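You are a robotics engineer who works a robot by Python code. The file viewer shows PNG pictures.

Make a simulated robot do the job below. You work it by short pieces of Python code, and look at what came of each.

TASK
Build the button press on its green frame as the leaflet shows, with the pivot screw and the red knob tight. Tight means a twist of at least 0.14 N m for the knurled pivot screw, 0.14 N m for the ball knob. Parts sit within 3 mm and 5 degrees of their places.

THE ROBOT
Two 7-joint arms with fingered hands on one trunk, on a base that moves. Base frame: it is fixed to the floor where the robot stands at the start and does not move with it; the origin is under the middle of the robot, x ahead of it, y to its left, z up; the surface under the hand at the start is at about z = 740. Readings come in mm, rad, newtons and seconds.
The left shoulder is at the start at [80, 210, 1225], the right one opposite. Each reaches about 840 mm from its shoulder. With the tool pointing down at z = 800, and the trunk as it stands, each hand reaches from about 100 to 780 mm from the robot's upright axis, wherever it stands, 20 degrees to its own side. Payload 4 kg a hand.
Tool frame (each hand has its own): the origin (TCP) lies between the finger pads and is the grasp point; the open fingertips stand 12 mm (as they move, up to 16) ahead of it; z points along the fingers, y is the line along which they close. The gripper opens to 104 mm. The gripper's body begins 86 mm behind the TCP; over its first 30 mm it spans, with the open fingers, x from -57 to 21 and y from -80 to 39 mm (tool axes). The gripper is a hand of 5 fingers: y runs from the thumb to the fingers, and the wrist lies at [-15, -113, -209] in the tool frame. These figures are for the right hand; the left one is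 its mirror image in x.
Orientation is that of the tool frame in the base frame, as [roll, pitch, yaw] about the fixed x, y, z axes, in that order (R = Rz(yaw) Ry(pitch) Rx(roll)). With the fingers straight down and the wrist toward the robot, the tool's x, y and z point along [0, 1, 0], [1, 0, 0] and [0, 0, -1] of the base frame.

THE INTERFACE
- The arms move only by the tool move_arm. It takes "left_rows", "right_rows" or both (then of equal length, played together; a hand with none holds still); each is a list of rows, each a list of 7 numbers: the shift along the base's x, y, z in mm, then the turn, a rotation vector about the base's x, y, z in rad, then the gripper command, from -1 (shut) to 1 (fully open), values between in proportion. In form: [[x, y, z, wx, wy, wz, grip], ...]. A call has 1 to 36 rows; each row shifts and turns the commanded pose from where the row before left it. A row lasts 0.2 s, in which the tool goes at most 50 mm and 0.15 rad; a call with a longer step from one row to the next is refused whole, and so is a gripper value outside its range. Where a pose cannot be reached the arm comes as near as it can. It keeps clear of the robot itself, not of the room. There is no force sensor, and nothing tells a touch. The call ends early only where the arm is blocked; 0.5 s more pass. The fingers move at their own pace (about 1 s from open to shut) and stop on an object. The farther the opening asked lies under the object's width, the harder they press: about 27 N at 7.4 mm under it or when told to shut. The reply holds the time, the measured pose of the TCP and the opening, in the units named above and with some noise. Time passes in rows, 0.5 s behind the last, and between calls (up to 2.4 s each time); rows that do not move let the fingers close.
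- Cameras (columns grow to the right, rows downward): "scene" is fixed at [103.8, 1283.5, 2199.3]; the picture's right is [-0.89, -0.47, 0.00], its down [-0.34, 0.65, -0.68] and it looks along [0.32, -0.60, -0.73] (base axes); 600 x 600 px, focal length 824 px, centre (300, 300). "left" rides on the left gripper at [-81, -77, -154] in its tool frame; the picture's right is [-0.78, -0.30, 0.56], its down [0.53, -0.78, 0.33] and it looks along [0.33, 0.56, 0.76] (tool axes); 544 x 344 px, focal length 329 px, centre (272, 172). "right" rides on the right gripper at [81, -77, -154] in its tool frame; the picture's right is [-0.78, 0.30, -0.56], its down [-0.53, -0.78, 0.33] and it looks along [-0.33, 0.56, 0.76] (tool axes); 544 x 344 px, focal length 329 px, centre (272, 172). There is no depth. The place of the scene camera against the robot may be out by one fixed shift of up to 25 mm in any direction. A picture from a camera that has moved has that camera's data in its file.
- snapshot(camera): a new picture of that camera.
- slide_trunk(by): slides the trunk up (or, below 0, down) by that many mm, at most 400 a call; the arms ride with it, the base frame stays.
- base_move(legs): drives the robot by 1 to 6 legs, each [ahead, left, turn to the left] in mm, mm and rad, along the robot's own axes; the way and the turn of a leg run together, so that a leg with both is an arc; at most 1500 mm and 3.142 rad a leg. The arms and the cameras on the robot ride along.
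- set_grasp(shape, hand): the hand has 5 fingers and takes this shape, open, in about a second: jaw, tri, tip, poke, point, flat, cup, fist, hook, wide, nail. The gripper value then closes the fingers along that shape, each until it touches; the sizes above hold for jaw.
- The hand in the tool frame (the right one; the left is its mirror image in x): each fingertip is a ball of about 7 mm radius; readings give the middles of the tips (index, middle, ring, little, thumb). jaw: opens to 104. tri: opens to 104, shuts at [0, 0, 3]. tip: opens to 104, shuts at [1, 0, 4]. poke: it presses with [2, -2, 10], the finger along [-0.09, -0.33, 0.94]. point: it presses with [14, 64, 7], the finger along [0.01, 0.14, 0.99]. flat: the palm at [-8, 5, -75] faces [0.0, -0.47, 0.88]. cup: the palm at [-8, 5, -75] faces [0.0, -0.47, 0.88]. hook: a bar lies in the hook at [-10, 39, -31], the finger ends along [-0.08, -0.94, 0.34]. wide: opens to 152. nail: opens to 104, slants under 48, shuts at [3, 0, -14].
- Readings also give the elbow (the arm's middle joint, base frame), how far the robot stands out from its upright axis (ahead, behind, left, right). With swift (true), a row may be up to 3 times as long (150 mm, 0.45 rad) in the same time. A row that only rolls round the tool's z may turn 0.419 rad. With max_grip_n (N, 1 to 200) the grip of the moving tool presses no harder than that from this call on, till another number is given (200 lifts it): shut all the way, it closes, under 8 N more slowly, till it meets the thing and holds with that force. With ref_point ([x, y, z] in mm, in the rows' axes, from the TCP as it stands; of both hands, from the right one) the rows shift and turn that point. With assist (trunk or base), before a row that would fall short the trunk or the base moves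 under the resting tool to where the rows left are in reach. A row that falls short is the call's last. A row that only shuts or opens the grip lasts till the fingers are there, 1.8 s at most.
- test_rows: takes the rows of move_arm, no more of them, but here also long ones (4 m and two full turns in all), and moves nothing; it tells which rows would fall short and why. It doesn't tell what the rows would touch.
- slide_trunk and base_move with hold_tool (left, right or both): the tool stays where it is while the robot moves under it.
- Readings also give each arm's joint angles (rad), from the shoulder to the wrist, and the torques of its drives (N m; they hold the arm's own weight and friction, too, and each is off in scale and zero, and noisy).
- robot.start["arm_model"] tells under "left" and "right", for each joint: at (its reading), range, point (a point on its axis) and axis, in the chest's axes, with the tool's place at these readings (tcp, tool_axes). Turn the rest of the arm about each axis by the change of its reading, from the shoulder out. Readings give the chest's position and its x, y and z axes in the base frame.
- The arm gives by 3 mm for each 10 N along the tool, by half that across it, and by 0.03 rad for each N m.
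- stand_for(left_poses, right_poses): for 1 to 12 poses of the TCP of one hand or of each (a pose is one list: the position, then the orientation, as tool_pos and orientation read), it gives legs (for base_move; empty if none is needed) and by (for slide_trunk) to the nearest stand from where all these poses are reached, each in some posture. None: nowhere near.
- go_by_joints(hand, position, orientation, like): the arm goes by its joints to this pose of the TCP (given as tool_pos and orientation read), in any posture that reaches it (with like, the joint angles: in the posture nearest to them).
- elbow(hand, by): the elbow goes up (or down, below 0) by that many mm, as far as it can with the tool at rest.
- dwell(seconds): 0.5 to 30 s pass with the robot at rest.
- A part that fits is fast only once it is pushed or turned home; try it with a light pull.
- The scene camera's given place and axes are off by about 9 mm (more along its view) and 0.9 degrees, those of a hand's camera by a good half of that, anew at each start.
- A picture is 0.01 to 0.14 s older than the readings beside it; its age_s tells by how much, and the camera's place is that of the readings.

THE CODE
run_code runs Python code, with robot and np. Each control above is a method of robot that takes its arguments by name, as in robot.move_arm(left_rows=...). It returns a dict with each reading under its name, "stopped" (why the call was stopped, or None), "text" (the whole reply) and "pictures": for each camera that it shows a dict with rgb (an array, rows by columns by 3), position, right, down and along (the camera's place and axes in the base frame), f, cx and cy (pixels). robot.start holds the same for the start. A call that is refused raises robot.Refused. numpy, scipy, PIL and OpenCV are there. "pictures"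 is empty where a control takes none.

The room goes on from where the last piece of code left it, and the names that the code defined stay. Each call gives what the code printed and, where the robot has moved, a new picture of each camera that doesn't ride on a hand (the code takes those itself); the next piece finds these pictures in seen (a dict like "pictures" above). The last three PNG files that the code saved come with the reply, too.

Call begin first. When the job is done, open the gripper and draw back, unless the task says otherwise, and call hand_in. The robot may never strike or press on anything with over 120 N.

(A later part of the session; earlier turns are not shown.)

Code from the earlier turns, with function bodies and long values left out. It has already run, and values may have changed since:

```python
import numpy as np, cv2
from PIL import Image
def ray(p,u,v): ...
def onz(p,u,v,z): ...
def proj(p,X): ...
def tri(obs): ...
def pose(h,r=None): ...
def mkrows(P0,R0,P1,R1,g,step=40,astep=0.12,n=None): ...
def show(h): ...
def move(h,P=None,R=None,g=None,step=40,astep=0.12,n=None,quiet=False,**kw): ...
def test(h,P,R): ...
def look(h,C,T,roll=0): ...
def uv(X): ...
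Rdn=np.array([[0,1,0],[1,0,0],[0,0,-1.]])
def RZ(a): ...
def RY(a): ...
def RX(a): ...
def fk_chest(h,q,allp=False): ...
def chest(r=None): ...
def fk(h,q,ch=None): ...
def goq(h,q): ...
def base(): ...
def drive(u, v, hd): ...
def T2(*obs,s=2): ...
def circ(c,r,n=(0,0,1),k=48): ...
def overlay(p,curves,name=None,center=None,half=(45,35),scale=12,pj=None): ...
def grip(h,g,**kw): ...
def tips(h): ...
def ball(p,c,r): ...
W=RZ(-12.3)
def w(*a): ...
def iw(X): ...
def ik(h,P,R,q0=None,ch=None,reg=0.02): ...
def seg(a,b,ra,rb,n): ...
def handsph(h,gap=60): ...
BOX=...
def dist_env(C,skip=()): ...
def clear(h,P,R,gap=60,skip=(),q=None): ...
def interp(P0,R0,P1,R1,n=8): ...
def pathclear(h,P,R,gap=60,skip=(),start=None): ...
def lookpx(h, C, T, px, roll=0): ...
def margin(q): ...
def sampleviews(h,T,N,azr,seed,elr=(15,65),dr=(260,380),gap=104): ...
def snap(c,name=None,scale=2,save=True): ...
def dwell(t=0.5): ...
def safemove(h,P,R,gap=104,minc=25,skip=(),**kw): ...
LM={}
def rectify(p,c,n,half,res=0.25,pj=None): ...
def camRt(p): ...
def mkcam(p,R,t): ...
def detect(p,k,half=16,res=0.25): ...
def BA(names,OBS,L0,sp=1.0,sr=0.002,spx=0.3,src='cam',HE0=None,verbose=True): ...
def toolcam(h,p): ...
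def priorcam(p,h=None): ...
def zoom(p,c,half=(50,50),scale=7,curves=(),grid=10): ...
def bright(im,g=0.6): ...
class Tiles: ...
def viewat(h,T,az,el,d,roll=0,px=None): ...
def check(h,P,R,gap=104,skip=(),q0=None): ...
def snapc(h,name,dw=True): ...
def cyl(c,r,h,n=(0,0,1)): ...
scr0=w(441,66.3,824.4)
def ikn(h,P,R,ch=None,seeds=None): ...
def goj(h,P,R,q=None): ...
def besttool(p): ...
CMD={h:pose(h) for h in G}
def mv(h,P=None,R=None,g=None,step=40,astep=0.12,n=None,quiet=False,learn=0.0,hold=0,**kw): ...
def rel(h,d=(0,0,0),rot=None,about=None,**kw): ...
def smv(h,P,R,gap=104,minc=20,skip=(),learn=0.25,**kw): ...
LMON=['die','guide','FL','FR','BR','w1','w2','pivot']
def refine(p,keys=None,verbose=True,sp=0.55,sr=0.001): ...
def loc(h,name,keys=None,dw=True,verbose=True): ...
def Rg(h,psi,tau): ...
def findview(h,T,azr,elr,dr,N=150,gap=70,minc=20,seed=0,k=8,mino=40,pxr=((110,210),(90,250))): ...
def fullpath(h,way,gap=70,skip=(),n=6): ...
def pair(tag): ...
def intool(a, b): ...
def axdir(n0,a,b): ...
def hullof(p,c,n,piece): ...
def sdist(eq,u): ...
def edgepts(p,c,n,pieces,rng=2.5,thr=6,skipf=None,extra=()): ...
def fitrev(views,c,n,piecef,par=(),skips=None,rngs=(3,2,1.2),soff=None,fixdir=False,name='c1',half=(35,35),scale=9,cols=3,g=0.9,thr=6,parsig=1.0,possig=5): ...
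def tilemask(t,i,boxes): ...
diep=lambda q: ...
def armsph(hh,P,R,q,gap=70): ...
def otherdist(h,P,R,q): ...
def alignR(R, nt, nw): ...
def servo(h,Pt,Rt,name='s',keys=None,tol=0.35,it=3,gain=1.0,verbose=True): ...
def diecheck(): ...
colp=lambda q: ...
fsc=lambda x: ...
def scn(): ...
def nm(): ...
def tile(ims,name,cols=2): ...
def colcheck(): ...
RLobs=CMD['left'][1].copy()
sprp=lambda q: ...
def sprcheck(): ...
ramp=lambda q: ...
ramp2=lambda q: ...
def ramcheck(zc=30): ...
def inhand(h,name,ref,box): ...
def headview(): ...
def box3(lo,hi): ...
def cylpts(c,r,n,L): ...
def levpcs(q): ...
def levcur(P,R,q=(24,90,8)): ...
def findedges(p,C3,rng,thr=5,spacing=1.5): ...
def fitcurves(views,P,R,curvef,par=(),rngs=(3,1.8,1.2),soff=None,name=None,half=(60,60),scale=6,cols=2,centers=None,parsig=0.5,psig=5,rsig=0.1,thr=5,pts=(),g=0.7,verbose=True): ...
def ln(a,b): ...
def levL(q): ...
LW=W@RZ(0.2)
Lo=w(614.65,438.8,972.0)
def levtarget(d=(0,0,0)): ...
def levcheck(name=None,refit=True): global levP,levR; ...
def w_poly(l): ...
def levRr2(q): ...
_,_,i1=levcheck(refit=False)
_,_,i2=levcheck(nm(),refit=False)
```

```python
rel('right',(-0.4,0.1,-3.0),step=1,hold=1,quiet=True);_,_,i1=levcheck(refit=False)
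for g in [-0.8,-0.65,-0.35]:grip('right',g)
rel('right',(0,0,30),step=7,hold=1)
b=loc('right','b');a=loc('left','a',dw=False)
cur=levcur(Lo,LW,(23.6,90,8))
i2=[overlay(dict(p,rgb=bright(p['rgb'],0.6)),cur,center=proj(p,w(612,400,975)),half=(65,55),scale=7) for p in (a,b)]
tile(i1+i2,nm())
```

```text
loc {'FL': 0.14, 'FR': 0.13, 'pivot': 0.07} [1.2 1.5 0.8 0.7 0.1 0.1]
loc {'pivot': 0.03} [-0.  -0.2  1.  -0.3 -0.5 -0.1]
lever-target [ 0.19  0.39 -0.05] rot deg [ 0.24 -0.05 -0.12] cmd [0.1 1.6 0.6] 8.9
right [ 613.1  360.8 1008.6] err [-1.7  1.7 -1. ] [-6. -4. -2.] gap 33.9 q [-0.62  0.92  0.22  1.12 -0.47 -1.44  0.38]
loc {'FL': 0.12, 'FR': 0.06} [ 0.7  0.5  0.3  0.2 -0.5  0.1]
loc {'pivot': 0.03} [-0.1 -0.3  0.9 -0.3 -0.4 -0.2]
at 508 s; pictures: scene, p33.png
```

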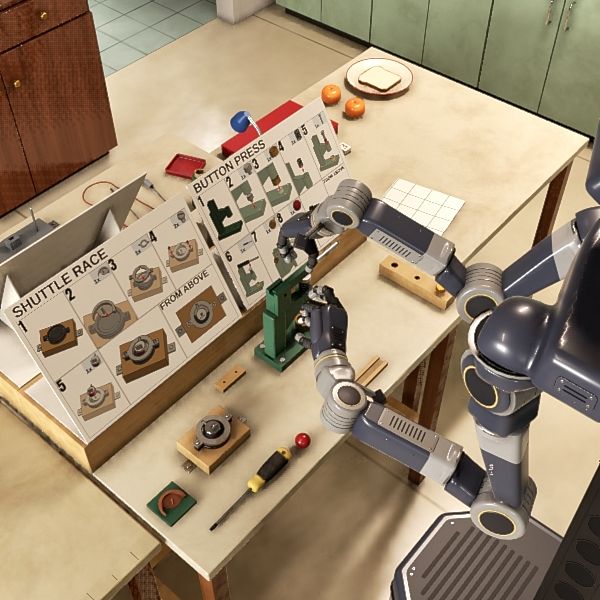

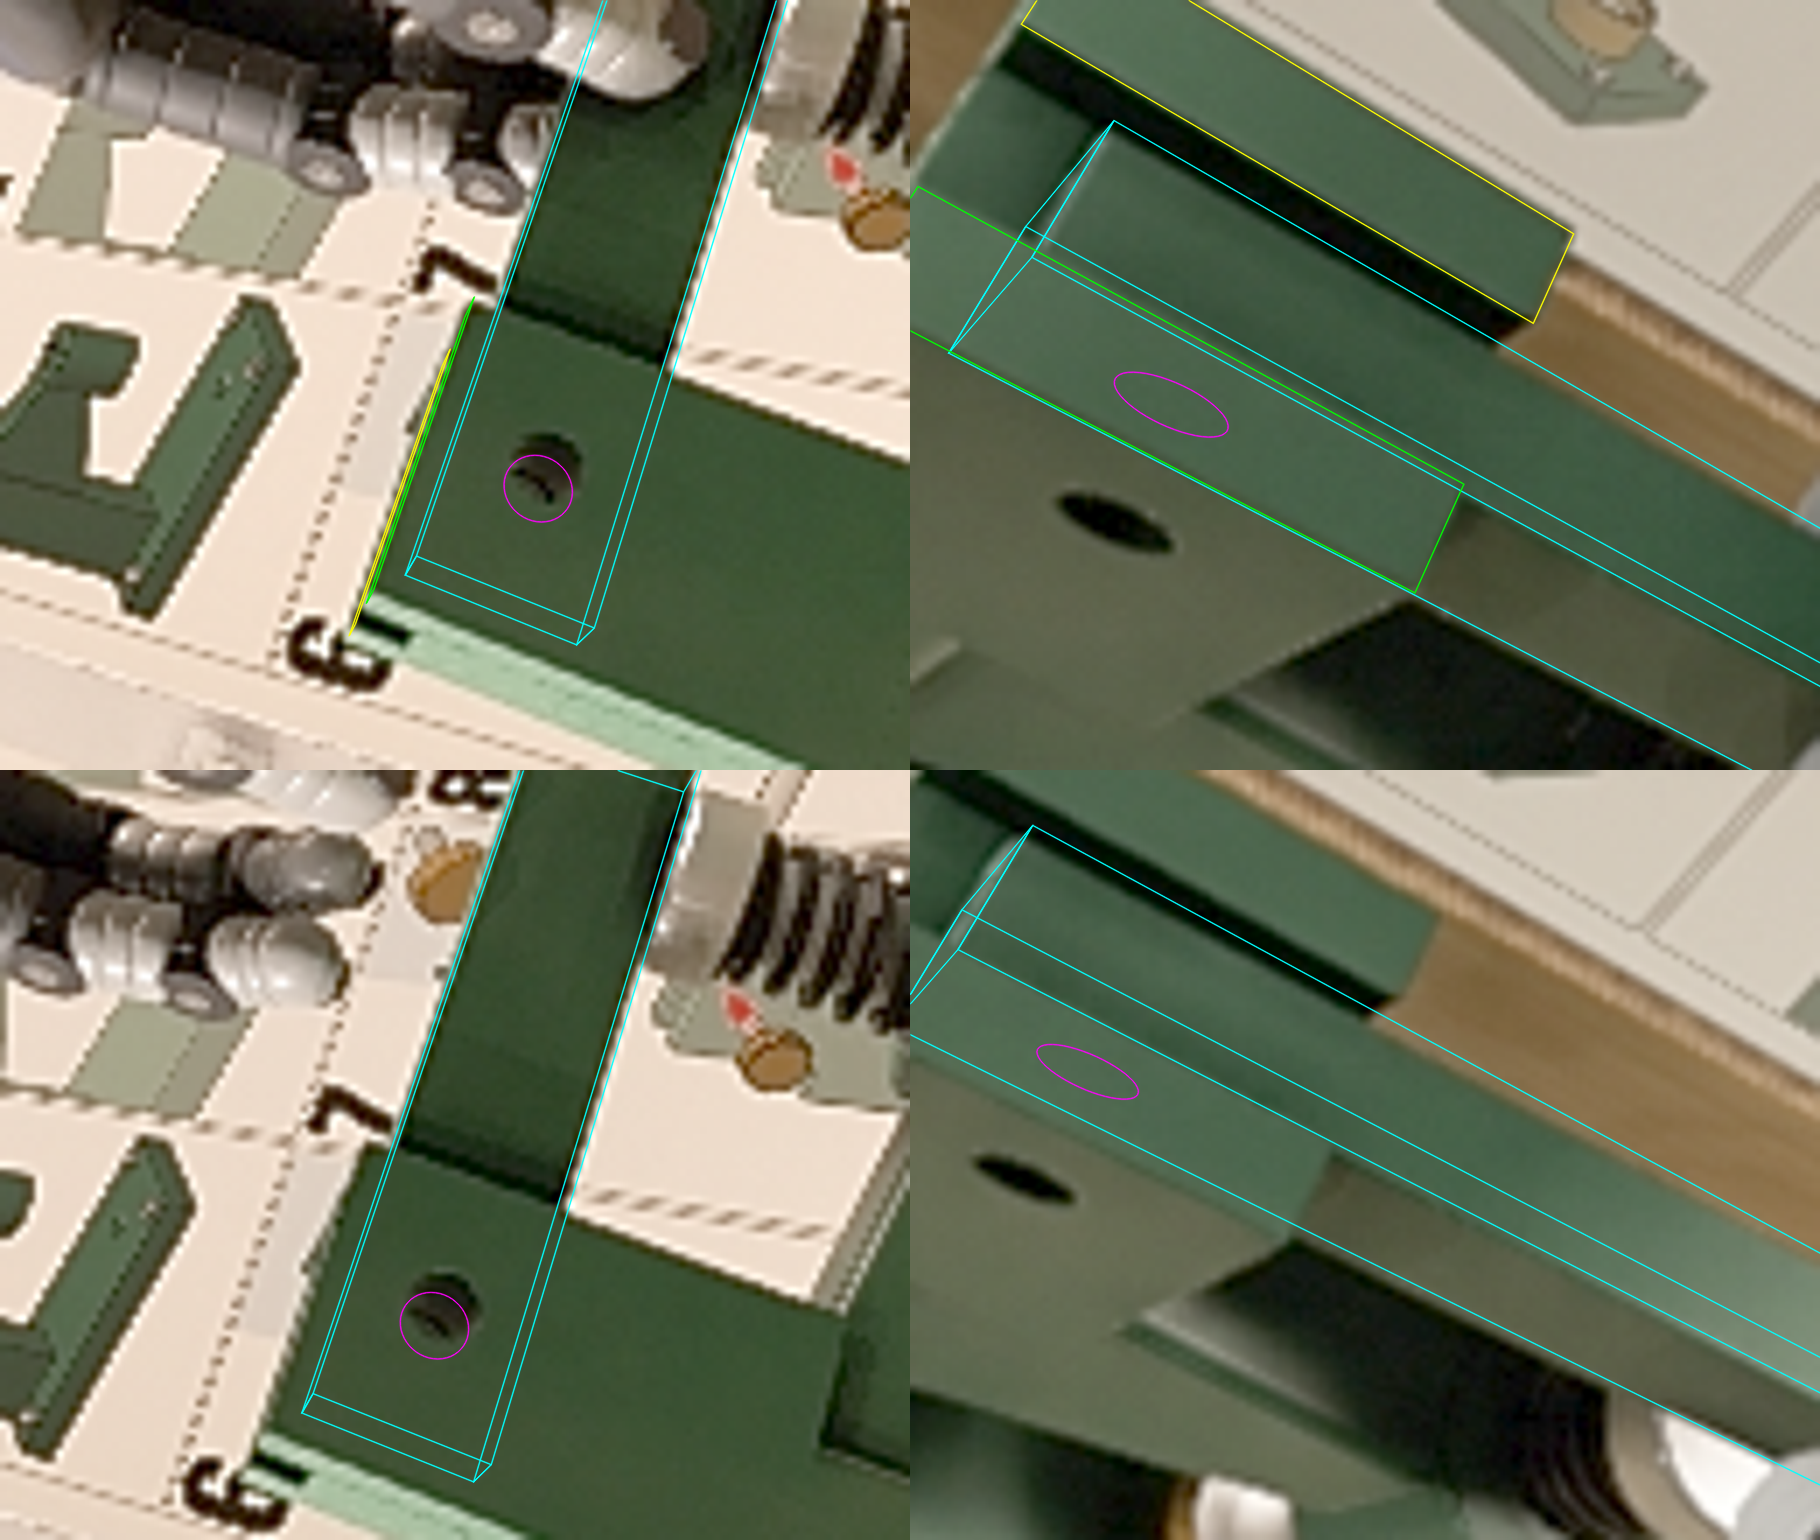

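```python
import inspect
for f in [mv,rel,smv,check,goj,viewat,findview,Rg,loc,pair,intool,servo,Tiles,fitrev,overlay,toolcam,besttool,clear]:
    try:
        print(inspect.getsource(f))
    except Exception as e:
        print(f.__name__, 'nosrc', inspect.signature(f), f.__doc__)
print(BOX)
show('left');show('right')
```

```text
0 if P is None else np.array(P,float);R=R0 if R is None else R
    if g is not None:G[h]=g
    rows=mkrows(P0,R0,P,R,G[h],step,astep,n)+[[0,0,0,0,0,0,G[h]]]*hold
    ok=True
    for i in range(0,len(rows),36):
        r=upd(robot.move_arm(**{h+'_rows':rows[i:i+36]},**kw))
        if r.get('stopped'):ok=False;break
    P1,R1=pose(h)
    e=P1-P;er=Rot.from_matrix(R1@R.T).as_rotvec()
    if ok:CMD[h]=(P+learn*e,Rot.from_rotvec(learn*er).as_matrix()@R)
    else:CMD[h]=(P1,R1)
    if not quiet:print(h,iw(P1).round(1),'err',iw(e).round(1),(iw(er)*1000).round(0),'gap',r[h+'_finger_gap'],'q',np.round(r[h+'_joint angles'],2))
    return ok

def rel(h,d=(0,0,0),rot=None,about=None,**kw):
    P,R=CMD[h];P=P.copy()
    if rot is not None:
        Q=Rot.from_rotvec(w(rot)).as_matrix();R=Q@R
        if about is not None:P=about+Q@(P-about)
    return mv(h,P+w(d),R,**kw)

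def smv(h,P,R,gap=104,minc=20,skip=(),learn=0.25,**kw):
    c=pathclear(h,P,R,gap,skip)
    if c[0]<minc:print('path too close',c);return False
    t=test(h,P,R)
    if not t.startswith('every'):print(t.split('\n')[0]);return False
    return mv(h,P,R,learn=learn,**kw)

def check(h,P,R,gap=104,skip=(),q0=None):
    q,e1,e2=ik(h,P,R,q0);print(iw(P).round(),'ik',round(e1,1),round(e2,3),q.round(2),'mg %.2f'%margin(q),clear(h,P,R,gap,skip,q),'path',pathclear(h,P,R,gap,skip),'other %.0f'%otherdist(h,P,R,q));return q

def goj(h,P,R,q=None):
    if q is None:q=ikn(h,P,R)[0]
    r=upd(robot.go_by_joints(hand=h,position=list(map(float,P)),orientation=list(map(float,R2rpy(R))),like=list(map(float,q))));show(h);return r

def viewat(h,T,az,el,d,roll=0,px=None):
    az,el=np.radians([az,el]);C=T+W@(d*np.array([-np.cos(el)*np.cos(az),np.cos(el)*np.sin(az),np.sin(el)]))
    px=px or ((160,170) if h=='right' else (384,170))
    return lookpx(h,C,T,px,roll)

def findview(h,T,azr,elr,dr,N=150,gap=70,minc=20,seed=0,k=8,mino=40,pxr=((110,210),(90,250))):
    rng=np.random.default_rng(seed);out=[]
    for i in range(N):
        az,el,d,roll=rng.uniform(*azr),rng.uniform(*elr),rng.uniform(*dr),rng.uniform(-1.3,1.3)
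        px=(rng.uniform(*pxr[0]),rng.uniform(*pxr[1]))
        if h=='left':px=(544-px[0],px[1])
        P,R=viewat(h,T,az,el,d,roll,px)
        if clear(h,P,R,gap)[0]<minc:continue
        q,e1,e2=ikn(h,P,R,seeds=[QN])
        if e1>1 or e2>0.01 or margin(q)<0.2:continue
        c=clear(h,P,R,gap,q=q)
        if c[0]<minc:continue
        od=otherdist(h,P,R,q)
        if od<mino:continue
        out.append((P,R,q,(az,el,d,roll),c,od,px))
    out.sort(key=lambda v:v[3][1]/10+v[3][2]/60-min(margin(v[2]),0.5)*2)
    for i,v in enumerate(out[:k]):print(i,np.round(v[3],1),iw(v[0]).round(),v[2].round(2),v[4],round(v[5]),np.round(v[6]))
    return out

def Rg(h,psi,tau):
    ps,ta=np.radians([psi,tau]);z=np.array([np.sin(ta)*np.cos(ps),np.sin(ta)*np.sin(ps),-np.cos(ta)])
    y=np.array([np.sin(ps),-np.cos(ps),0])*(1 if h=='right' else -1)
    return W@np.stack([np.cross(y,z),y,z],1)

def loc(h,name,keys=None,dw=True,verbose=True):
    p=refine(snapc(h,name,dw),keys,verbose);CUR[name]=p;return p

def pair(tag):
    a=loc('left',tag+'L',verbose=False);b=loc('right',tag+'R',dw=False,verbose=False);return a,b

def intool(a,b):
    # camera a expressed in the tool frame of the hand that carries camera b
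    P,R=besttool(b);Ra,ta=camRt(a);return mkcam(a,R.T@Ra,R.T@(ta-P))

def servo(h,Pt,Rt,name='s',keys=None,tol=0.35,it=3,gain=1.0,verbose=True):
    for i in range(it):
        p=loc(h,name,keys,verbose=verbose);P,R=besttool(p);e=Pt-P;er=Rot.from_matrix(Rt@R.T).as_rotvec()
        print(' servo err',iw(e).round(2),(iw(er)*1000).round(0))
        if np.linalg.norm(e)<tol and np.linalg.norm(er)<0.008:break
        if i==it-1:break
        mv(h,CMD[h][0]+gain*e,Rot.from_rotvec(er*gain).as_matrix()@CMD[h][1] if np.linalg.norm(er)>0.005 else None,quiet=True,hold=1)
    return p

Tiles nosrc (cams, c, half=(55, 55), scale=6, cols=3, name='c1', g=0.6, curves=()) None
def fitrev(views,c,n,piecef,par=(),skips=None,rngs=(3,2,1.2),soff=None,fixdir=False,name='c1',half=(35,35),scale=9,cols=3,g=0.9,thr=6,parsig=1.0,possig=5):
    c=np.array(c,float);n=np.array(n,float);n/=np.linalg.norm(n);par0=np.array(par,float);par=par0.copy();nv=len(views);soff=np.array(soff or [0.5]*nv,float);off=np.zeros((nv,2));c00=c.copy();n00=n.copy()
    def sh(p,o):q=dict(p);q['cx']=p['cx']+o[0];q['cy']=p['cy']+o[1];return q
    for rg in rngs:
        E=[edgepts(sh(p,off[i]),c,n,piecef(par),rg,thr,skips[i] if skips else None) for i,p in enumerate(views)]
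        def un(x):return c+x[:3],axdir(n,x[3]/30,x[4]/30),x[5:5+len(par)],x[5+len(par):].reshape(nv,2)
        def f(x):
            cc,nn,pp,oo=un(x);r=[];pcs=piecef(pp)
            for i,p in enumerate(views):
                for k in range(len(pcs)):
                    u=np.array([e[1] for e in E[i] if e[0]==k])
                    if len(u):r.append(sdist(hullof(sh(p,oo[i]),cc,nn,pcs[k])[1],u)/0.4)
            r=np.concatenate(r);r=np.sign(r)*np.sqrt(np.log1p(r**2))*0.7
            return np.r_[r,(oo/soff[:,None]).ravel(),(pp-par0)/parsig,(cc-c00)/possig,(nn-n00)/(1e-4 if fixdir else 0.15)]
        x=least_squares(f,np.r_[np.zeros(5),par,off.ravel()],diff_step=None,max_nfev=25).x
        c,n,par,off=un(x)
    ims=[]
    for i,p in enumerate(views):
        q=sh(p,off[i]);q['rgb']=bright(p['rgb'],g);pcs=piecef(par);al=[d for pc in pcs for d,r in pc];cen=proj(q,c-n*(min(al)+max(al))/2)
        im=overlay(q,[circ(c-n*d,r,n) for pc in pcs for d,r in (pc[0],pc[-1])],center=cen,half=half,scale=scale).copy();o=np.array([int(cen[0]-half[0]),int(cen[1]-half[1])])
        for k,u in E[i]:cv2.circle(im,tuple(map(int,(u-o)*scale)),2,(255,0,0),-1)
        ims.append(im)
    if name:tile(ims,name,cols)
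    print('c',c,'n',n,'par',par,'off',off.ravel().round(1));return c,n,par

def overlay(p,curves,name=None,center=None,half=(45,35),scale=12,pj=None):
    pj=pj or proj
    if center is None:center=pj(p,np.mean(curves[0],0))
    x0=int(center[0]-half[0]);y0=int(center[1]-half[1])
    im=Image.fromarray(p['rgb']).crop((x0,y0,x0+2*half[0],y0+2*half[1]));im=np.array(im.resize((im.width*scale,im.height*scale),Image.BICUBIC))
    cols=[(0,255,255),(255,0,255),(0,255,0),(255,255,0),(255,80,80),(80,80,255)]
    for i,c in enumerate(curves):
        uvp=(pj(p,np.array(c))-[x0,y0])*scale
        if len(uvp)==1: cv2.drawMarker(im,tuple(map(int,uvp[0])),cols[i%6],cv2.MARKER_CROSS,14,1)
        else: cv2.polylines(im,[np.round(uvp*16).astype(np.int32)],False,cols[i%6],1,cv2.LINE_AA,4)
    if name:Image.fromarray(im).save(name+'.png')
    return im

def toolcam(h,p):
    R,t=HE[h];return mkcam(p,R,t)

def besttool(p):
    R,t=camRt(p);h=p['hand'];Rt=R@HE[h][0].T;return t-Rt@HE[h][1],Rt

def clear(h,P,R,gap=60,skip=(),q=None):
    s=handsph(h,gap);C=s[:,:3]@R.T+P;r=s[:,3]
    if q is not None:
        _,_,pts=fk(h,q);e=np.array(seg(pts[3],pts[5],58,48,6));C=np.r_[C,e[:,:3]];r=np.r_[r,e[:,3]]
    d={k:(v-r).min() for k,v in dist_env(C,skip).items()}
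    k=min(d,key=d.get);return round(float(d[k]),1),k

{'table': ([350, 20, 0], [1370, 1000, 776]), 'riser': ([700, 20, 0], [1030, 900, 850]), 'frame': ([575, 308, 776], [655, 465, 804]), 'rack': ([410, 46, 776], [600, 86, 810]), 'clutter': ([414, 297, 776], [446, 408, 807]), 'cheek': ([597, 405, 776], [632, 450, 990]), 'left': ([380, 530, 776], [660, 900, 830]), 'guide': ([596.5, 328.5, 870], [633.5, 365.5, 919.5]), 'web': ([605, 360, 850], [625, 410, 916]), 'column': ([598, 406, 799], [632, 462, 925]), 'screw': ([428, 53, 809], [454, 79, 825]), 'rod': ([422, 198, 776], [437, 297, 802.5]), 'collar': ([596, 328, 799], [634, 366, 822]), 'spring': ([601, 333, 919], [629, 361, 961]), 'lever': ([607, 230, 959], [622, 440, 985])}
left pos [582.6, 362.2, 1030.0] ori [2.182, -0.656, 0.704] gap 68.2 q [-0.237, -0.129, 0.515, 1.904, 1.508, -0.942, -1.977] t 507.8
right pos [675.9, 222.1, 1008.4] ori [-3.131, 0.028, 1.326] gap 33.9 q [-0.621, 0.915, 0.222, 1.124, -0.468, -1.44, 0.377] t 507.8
at 508 s; pictures: none, as the robot has not moved
```

```python
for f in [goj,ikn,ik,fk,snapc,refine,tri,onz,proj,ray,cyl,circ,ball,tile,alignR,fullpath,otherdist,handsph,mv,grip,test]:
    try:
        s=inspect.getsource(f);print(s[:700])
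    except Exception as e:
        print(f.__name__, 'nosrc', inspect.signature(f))
s=scn()
a=snapc('left','t0L');b=snapc('right','t0R')
tile([bright(a['rgb'],0.8),bright(b['rgb'],0.8)],'t0',1)
Image.fromarray(s['rgb']).resize((1200,1200),Image.BICUBIC).save('t0s.png')
```

```text
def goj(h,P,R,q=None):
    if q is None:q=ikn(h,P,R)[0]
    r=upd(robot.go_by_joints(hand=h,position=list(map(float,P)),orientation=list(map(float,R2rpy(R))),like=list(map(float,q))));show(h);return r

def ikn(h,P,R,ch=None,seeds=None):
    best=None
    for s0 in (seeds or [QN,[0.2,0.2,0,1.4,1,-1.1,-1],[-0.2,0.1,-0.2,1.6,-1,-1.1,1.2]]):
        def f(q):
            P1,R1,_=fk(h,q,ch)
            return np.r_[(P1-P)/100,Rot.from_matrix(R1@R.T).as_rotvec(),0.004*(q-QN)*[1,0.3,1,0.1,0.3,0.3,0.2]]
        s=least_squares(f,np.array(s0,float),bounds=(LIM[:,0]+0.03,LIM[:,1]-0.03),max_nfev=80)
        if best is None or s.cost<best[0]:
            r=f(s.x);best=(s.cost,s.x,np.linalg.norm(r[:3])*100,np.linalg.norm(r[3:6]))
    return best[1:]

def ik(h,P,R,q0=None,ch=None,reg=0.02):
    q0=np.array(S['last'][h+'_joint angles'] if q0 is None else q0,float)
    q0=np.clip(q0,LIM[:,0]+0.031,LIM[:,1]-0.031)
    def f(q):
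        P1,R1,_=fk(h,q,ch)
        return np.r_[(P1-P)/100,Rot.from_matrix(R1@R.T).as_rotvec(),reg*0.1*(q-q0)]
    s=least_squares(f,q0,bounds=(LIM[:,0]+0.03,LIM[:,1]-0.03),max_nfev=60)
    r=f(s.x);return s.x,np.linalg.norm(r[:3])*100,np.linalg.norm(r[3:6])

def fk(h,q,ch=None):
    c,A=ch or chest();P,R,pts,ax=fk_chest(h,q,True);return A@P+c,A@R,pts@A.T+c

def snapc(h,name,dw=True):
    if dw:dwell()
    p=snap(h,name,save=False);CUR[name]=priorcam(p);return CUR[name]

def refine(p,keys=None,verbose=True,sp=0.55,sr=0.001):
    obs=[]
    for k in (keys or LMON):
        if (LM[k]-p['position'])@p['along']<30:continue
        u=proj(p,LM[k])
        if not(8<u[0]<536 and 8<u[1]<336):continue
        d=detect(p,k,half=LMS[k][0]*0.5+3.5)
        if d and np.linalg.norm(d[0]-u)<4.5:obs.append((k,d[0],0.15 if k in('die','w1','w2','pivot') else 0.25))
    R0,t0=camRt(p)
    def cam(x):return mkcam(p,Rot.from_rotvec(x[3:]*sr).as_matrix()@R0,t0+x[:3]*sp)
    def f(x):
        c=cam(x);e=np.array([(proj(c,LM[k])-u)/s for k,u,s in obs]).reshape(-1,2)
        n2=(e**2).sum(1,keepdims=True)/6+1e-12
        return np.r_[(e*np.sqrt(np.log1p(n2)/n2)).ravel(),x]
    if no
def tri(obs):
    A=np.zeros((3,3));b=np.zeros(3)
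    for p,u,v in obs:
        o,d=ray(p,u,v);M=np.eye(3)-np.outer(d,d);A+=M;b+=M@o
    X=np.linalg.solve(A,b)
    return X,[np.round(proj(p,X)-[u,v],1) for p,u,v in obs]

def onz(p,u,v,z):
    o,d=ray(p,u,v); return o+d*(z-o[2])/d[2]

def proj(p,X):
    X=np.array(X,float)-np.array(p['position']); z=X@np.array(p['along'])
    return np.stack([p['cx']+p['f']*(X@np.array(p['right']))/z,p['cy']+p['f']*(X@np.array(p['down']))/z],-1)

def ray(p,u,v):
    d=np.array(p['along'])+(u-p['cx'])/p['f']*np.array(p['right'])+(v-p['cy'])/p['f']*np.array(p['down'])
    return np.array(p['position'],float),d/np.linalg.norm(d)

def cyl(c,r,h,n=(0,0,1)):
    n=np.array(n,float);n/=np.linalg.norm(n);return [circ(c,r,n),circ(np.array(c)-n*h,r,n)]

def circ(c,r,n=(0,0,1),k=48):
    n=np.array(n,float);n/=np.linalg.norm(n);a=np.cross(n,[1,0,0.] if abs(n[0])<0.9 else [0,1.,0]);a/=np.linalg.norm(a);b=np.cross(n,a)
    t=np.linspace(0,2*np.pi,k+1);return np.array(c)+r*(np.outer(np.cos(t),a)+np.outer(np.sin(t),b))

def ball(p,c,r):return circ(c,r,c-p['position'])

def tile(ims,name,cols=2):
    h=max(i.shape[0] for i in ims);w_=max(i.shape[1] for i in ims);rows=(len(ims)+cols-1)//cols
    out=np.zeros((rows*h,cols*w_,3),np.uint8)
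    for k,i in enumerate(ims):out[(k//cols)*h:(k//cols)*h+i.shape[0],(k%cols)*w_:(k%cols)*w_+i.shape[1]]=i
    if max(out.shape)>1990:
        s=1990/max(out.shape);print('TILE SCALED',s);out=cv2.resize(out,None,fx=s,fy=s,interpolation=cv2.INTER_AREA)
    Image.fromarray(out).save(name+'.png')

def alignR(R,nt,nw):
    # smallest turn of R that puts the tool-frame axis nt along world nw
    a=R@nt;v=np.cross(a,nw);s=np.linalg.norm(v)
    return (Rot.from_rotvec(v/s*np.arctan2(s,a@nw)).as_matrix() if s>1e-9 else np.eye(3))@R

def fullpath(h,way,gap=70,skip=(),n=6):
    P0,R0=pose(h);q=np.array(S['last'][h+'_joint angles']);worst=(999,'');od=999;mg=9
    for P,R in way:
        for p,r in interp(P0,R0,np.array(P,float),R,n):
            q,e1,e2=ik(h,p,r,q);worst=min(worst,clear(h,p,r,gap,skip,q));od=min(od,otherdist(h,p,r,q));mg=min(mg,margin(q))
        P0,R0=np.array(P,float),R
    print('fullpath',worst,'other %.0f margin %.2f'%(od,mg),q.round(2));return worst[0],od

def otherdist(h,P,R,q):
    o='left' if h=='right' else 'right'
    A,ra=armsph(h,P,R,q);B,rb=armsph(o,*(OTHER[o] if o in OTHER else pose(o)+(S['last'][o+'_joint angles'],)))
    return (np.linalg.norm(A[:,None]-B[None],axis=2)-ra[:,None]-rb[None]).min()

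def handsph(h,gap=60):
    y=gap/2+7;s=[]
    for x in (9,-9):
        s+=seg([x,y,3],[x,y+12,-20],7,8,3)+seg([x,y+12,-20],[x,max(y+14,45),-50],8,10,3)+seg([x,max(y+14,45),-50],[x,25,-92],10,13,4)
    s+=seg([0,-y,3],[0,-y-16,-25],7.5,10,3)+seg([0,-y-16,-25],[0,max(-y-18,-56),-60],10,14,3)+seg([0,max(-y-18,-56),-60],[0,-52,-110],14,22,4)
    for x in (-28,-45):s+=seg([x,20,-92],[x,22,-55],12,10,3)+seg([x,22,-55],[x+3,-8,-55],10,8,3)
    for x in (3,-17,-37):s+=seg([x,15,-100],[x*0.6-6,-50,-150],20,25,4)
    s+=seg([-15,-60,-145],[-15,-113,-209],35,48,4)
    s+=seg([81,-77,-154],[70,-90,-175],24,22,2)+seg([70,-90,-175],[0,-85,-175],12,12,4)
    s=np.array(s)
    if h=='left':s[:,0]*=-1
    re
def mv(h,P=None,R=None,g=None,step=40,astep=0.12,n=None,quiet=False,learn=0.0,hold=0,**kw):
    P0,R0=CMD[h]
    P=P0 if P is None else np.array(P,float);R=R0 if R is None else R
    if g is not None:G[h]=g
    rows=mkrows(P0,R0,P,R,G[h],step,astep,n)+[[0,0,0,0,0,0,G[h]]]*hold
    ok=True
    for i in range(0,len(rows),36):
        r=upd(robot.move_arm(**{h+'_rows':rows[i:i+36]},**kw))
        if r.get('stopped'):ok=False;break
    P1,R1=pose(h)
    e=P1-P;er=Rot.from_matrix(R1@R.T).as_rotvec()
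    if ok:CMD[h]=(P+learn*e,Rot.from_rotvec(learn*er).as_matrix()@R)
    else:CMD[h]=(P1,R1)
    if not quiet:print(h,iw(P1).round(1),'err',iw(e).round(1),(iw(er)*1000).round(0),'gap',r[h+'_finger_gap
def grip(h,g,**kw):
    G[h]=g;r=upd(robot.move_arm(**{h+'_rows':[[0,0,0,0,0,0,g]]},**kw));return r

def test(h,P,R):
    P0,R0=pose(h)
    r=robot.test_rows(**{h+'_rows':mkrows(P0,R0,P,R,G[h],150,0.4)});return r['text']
at 509 s; pictures: scene, t0.png, t0s.png
```

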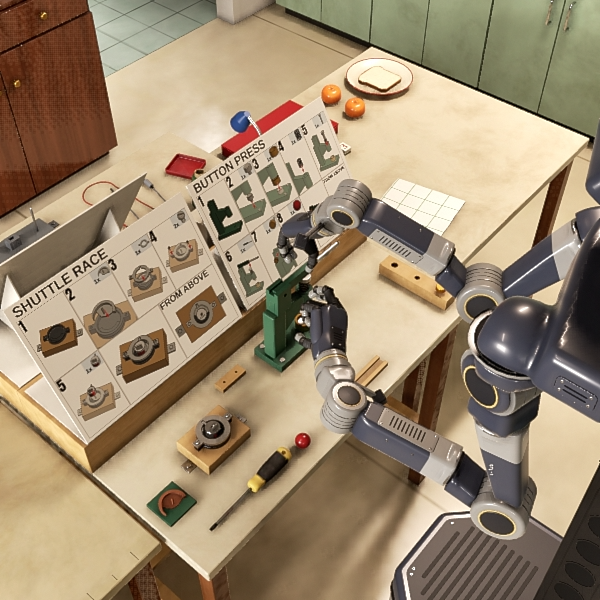

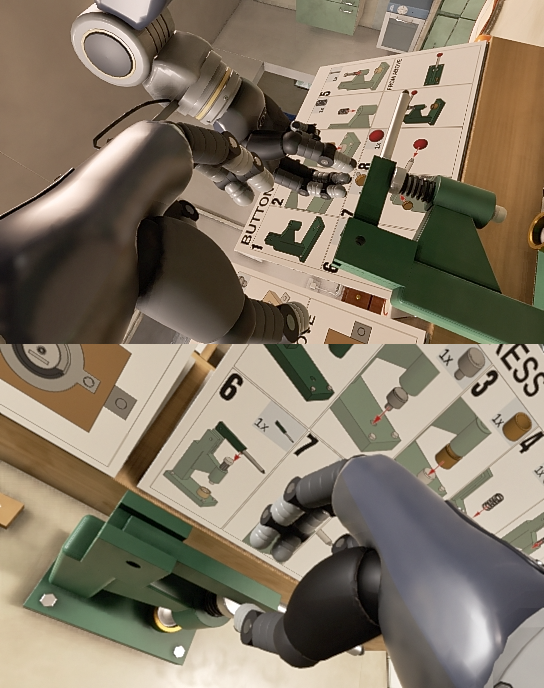

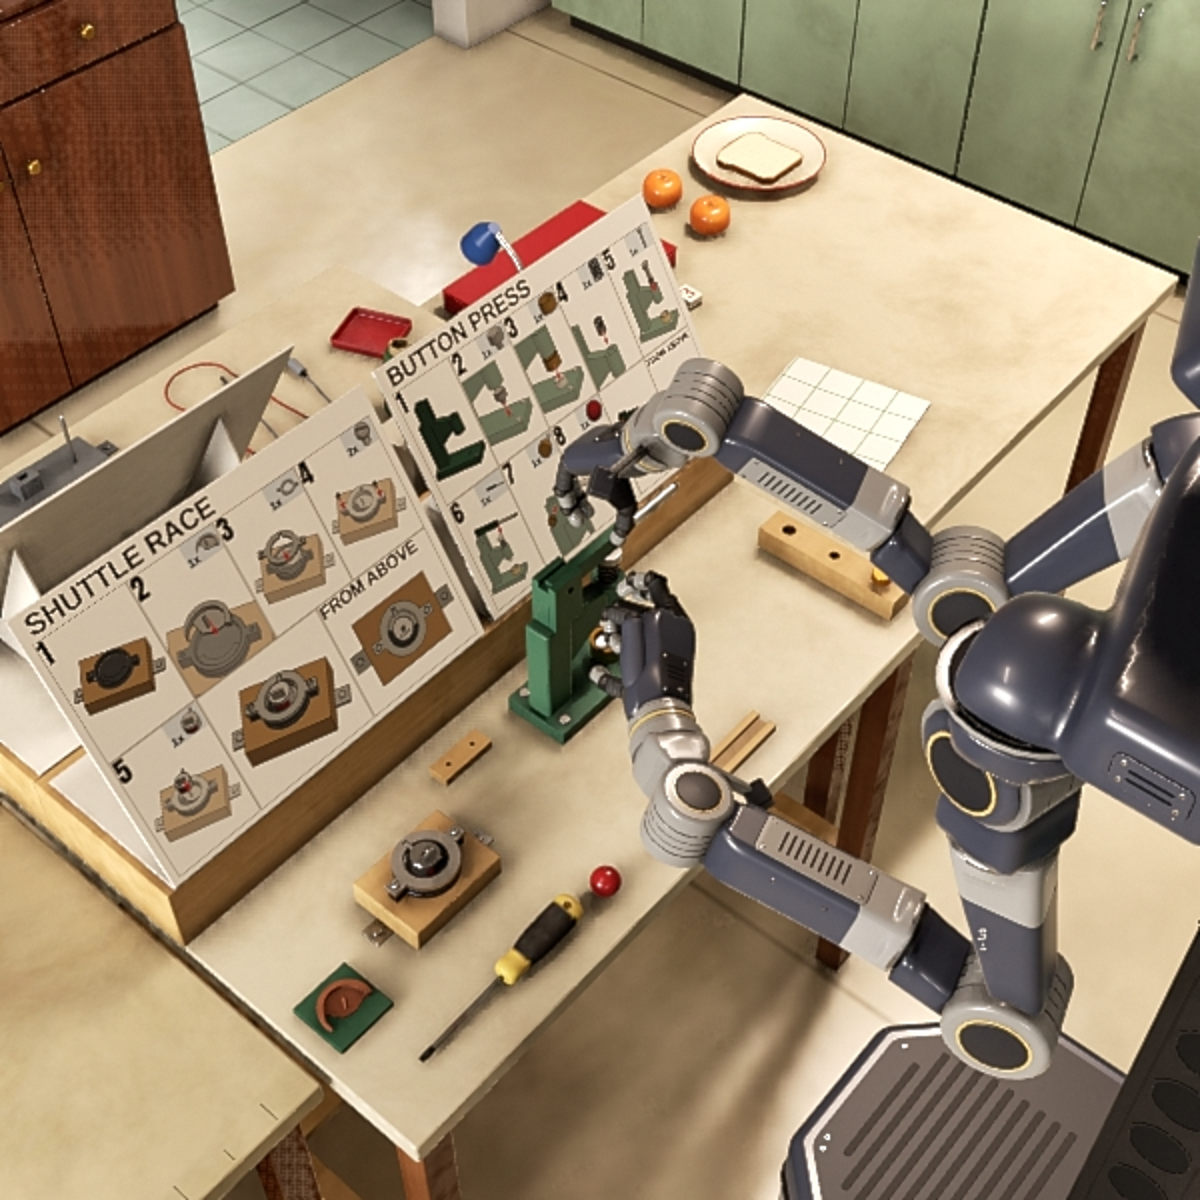

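```python
BOX.pop('rod',None)
CMD['right']=pose('right');CMD['left']=pose('left')
P,R=pose('right')
way=[(w(600,330,1060),W@Rdn),(w(480,120,1040),W@Rdn),(w(450,80,940),W@Rdn)]
print(Rdn)
c,od=fullpath('right',way,gap=40,skip=('lever','cheek'))
print(pathclear('right',w(613,355,1060),R,40,()))
for r_ in [1.1,1.3,1.5]:
  for d in [200,215,230]:
    P,R=viewat('left',LM['pivot'],0,0,d,r_,(420,150)); print(r_,d,end=' ');check('left',P,R,70)
```

```text
[[ 0.  1.  0.]
 [ 1.  0.  0.]
 [ 0.  0. -1.]]
fullpath (46.2, 'spring') other 71 margin 0.17 [-0.31  0.17  0.56  2.    0.08 -1.51 -0.25]
(24.9, 'lever')
1.1 200 [ 569.  507. 1019.] ik 0.0 0.0 [-0.84 -0.1   0.68  1.71  0.8   0.16 -1.28] mg 0.85 (58.2, 'cheek') path (58.1, 'cheek') other 47
1.1 215 [ 554.  507. 1019.] ik 0.0 0.0 [-0.78 -0.16  0.59  1.76  0.92  0.2  -1.38] mg 0.81 (61.2, 'cheek') path (61.2, 'cheek') other 47
1.1 230 [ 539.  507. 1019.] ik 0.0 0.0 [-0.73 -0.21  0.51  1.8   0.98  0.23 -1.43] mg 0.77 (67.2, 'cheek') path (67.2, 'cheek') other 49
1.3 200 [ 569.  496. 1035.] ik 0.0 0.0 [-0.57 -0.07  0.41  1.76  1.06  0.09 -1.77] mg 0.81 (61.7, 'cheek') path (61.7, 'cheek') other 33
1.3 215 [ 554.  496. 1035.] ik 0.0 0.0 [-0.55 -0.12  0.36  1.8   1.13  0.11 -1.83] mg 0.76 (64.6, 'cheek') path (64.6, 'cheek') other 33
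1.3 230 [ 539.  496. 1035.] ik 0.0 0.0 [-0.53 -0.18  0.32  1.84  1.15  0.14 -1.85] mg 0.72 (70.3, 'cheek') path (70.3, 'cheek') other 36
1.5 200 [ 569.  482. 1048.] ik 0.0 0.0 [-0.58 -0.05  0.38  1.79  1.93  0.09 -2.87] mg 0.14 (66.4, 'cheek') path (66.4, 'cheek') other 25
1.5 215 [ 554.  482. 1048.] ik 0.0 0.0 [-0.53 -0.1   0.3   1.84  1.8   0.11 -2.72] mg 0.28 (69.1, 'cheek') path (69.1, 'cheek') other 30
1.5 230 [ 539.  482. 1048.] ik 0.0 0.0 [-0.45 -0.15  0.21  1.88  1.69  0.12 -2.62] mg 0.39 (74.5, 'cheek') path (74.5, 'cheek') other 36
at 509 s; pictures: none, as the robot has not moved
```

```python
smv('right',w(613,355,1060),W@Rdn,gap=40)
smv('right',w(480,120,1040),W@Rdn,gap=40)
smv('right',w(450,80,940),W@Rdn,gap=40)
P,R=viewat('left',LM['pivot'],0,0,200,1.1,(420,150));check('left',P,R,70)
smv('left',P,R,gap=70)
LMON=[k for k in LMON if k!='guide'];print(LMON)
a=loc('left',nm())
print(iw(a['position']),iw(LM['pivot']))
U=LW[:,0] if LW.shape==(3,3) else None
print(LW, W)
U=W@RZ(0.2)@np.array([1,0,0.]);V=W@RZ(0.2)@np.array([0,1,0.])
a2=dict(a);a2['rgb']=bright(a['rgb'],0.55)
im1=overlay(a2,[circ(LM['pivot'],4.2,U),circ(LM['pivot']+U*31,4.2,U)],half=(30,30),scale=12)
im2=overlay(a2,[],center=proj(a,LM['pivot']),half=(30,30),scale=12)
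tile([im1,im2],'c1');Image.fromarray(bright(a['rgb'],0.8)).resize((1088,688)).save('c2.png')
```

```text
right [ 613.3  357.5 1061.5] err [0.3 2.5 1.5] [ 7. -1.  5.] gap 33.9 q [-0.6   0.99  0.22  1.19 -0.43 -1.53  0.3 ]
right [ 483.9  117.3 1041.6] err [ 3.9 -2.7  1.6] [7. 1. 4.] gap 33.9 q [-0.31  0.56  0.45  1.99 -0.14 -1.85 -0.24]
right [451.6  77.9 942.1] err [ 1.6 -2.1  2.1] [ 3. -2. -3.] gap 33.9 q [-0.3   0.17  0.56  2.    0.08 -1.52 -0.26]
[ 569.  507. 1019.] ik 0.0 0.0 [-0.85 -0.1   0.69  1.71  0.78  0.16 -1.26] mg 0.86 (58.2, 'cheek') path (58.2, 'cheek') other 251
left [ 573.1  508.2 1020.7] err [3.8 1.5 1.4] [ 5. -0.  1.] gap 68.2 q [ 1.52 -0.41 -1.23  1.71  1.68 -0.42 -2.57]
['FL', 'FR', 'BR', 'w1', 'w2', 'pivot']
no landmarks
[402.614 426.173 973.105] [598.8 424.3 972.4]
[[ 0.978  0.21   0.   ]
 [-0.21   0.978  0.   ]
 [ 0.     0.     1.   ]] [[ 0.977  0.213  0.   ]
 [-0.213  0.977 -0.   ]
 [-0.     0.     1.   ]]
at 518 s; pictures: scene, c1.png, c2.png
```

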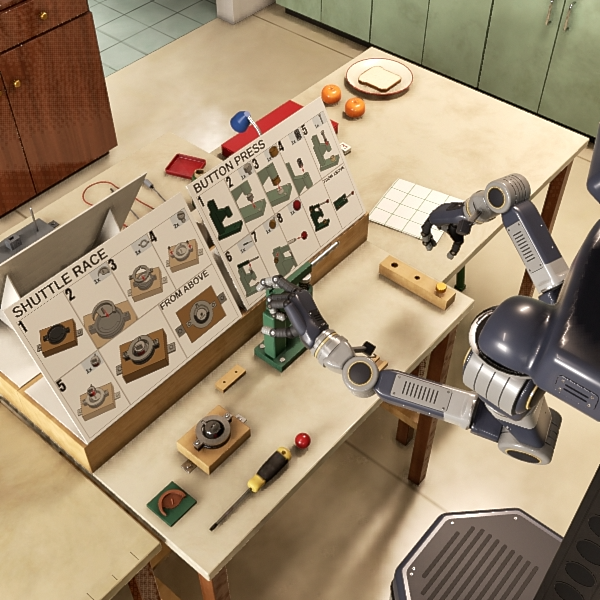

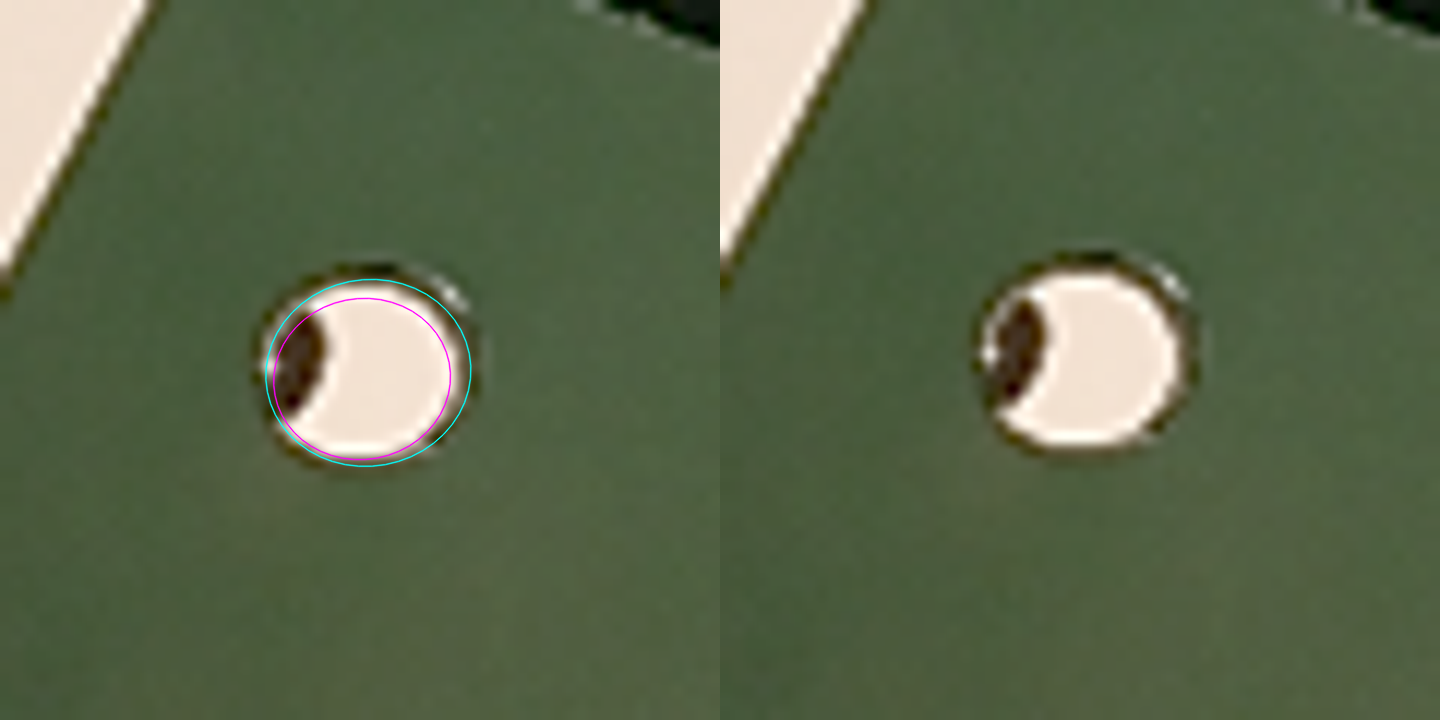

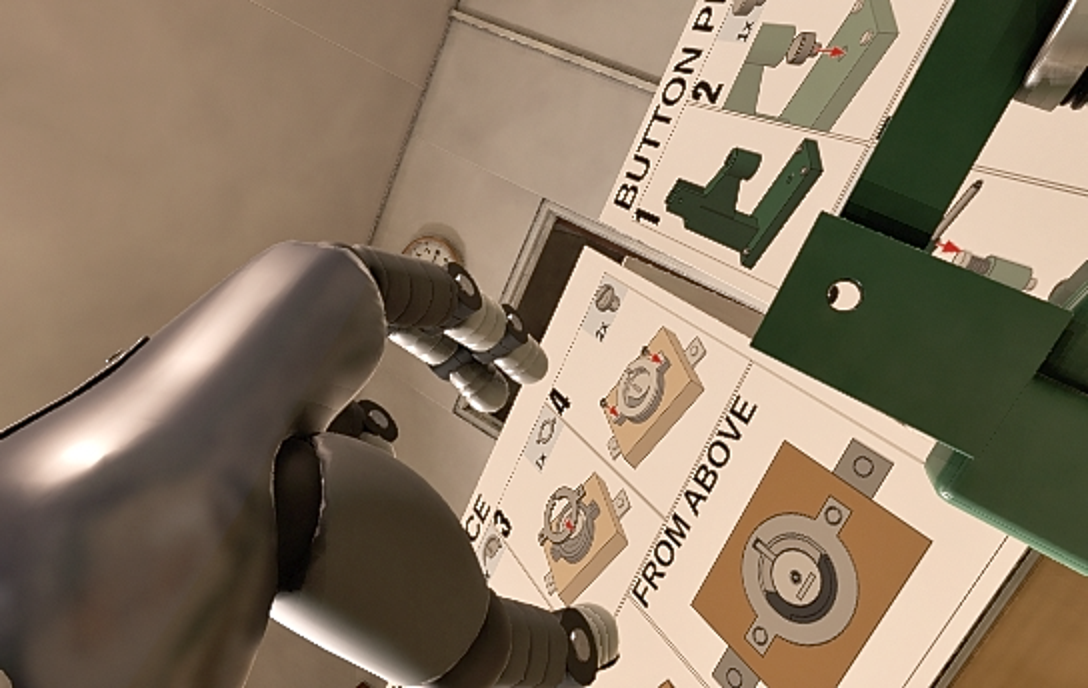

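```python
smv('left',w(500,560,1040),pose('left')[1],gap=70)
goj('left',w(492,560,1040),RLobs,[-0.24,-0.13,0.51,1.91,1.5,-0.94,-1.97]);CMD['left']=pose('left')
tips('right');print(tips('right'))
print(iw(scr0))
T=scr0-np.array([0,0,6.])
o1=findview('right',T,(-100,100),(8,25),(150,190),N=120,gap=40,minc=22)
```

```text
left [ 502.6  561.1 1041.5] err [2.6 1.1 1.5] [-0.  1. -1.] gap 68.2 q [ 1.25 -0.49 -0.74  1.96  1.54 -0.66 -2.33]
left pos [598.3, 442.5, 1040.3] ori [2.186, -0.657, 0.702] gap 68.2 q [-0.033, 0.049, 0.677, 1.813, 1.494, -1.332, -1.946] t 522.6
[[  8.7  23.2   3.9]
 [ -8.5  24.    3.6]
 [-24.9  -6.4 -55.1]
 [-36.9  -7.6 -62.4]
 [  0.1 -25.    3.7]]
[441.   66.3 824.4]
0 [ 14.1   9.6 165.7  -1.1] [446.  -2. 848.] [ 0.19 -0.35  0.22  1.52 -0.68  0.46  0.16] (47.0, 'screw') 283 [158. 159.]
1 [  5.7  11.9 181.1  -0.9] [443.   5. 836.] [ 0.27 -0.28  0.33  1.42 -1.07  0.75  0.73] (35.5, 'screw') 271 [168. 176.]
2 [-25.1  16.  158.7  -0.4] [484.  -7. 789.] [ 0.58  0.17  0.35  0.94  1.51 -1.23 -1.84] (22.1, 'table') 300 [132. 135.]
3 [ 16.   11.2 189.   -1. ] [419.  -1. 846.] [ 0.17 -0.45  0.21  1.58 -0.47  0.42  0.07] (45.8, 'screw') 288 [155. 153.]
4 [-27.5  15.1 171.7  -1. ] [486. -21. 826.] [ 0.54  0.12  0.34  1.21  1.37 -1.26 -2.19] (43.3, 'rack') 296 [151.  90.]
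5 [ 88.7  11.4 170.5  -1.2] [414.  42. 883.] [-0.22  0.12 -0.33  1.19 -1.52 -1.78  1.15] (43.9, 'screw') 254 [126. 231.]
6 [ 51.6  16.7 187.2  -1.1] [370.  21. 823.] [-0.02 -0.35 -0.22  1.66 -1.4  -1.07  1.17] (25.4, 'table') 265 [194. 101.]
7 [ 43.4  19.  174.5  -1.1] [417.   9. 863.] [ 0.01 -0.41 -0.08  1.67 -1.79 -0.67  1.38] (45.1, 'rack') 287 [135. 182.]
at 523 s; pictures: scene
```

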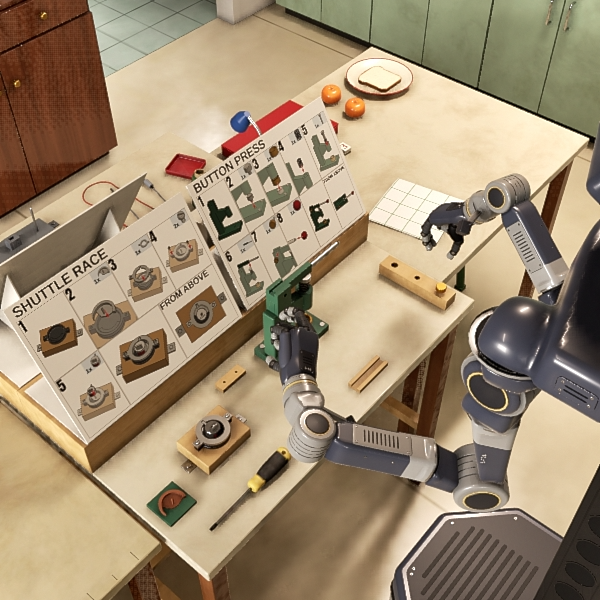

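```python
U=LW[:,0];V=LW[:,1]
def Rs(phi,ax=None):
    # tool z along U; phi=0: wrist above the axis (tool y down); phi>0 = clockwise seen from the robot
    z=U if ax is None else ax;y=np.array([0,0,-1.]);y=y-z*(y@z);y/=np.linalg.norm(y);R=np.stack([np.cross(y,z),y,z],1)
    return R@RZ(phi)
Pp=LM['pivot']-U*12
for h in ['right']:
  for phi in range(-120,271,30):
    q,e1,e2=ikn(h,Pp,Rs(phi));print(h,phi,round(e1,1),round(e2,3),q.round(2),'mg %.2f'%margin(q),clear(h,Pp,Rs(phi),34,('cheek','lever','column'),q),iw(Pp+Rs(phi)@[-15,-113,-209]).round(),'other %.0f'%otherdist(h,Pp,Rs(phi),q))
vs=[]
for yaw in (-50,0,50):
    R=W@RZ(yaw)@Rdn
    if smv('right',scr0+[0,0,40],R,gap=36):
        vs.append(snapc('right',nm()))
ims=[overlay(dict(p,rgb=bright(p['rgb'],0.8)),cyl(scr0,12,11),half=(40,40),scale=8) for p in vs]
tile(ims,'c1',3)
```

```text
right -120 3.0 0.072 [-0.92  0.9   0.03  0.06  1.24  1.61  0.16] mg 0.03 (26.7, 'left') [377. 514. 903.] other 48
right -90 0.7 0.017 [-0.95  0.99  0.09  0.06  1.49  1.56  0.51] mg 0.03 (32.8, 'spring') [377. 537. 957.] other 16
right -60 0.0 0.0 [-0.9   0.85 -0.11  0.52  1.95  1.48  0.62] mg 0.49 (32.5, 'spring') [ 377.  529. 1016.] other 23
right -30 0.0 0.0 [-0.78  0.73 -0.24  0.89  2.3   1.38  0.78] mg 0.57 (29.1, 'web') [ 378.  493. 1063.] other 15
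right 0 0.0 0.0 [-0.51  0.63 -0.52  1.18 -0.48 -1.23 -2.08] mg 0.78 (29.2, 'web') [ 378.  439. 1085.] other 49
right 30 0.0 0.0 [-0.43  0.47 -0.42  1.35 -0.34 -0.89 -1.9 ] mg 1.10 (32.3, 'web') [ 378.  380. 1078.] other 72
right 60 0.0 0.0 [-0.33  0.34 -0.38  1.39 -0.15 -0.46 -1.71] mg 1.18 (42.3, 'spring') [ 378.  333. 1042.] other 64
right 90 0.0 0.0 [-0.3   0.27 -0.35  1.29 -0.45  0.03 -1.03] mg 1.25 (32.9, 'spring') [378. 311. 987.] other 70
right 120 0.0 0.0 [-0.37  0.29 -0.31  1.06  0.21  0.54 -1.26] mg 1.02 (32.8, 'clutter') [378. 318. 929.] other 69
right 150 0.0 0.0 [-0.52  0.42 -0.28  0.73  0.48  1.04 -1.  ] mg 0.70 (31.3, 'web') [378. 354. 882.] other 70
right 180 0.0 0.0 [-0.74  0.64 -0.11  0.31  0.68  1.46 -0.61] mg 0.27 (15.4, 'clutter') [378. 409. 859.] other 85
right 210 2.2 0.051 [-0.84  0.82 -0.19  0.06 -2.02 -1.62  2.95] mg 0.03 (25.1, 'left') [378. 467. 867.] other 70
right 240 3.0 0.072 [-0.92  0.9   0.03  0.06  1.24  1.61  0.16] mg 0.03 (26.7, 'left') [377. 514. 903.] other 48
right 270 0.7 0.017 [-0.95  0.99  0.09  0.06  1.49  1.56  0.51] mg 0.03 (32.8, 'spring') [377. 537. 957.] other 16
right [443.   65.9 865.7] err [ 2.  -0.4  1.3] [ 1. -0. -3.] gap 33.9 q [-0.49  0.06  0.42  1.8  -0.53 -1.45  0.88]
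right [440.1  64.9 863.3] err [-0.9 -1.4 -1.1] [-1.  3.  3.] gap 33.9 q [-0.31 -0.02  0.58  1.87  0.18 -1.23 -0.27]
right [440.4  65.5 863.1] err [-0.6 -0.8 -1.3] [ 1. -5.  3.] gap 33.9 q [-0.09  0.3   0.7   1.6   0.46 -1.73 -1.36]
at 530 s; pictures: scene, c1.png
```

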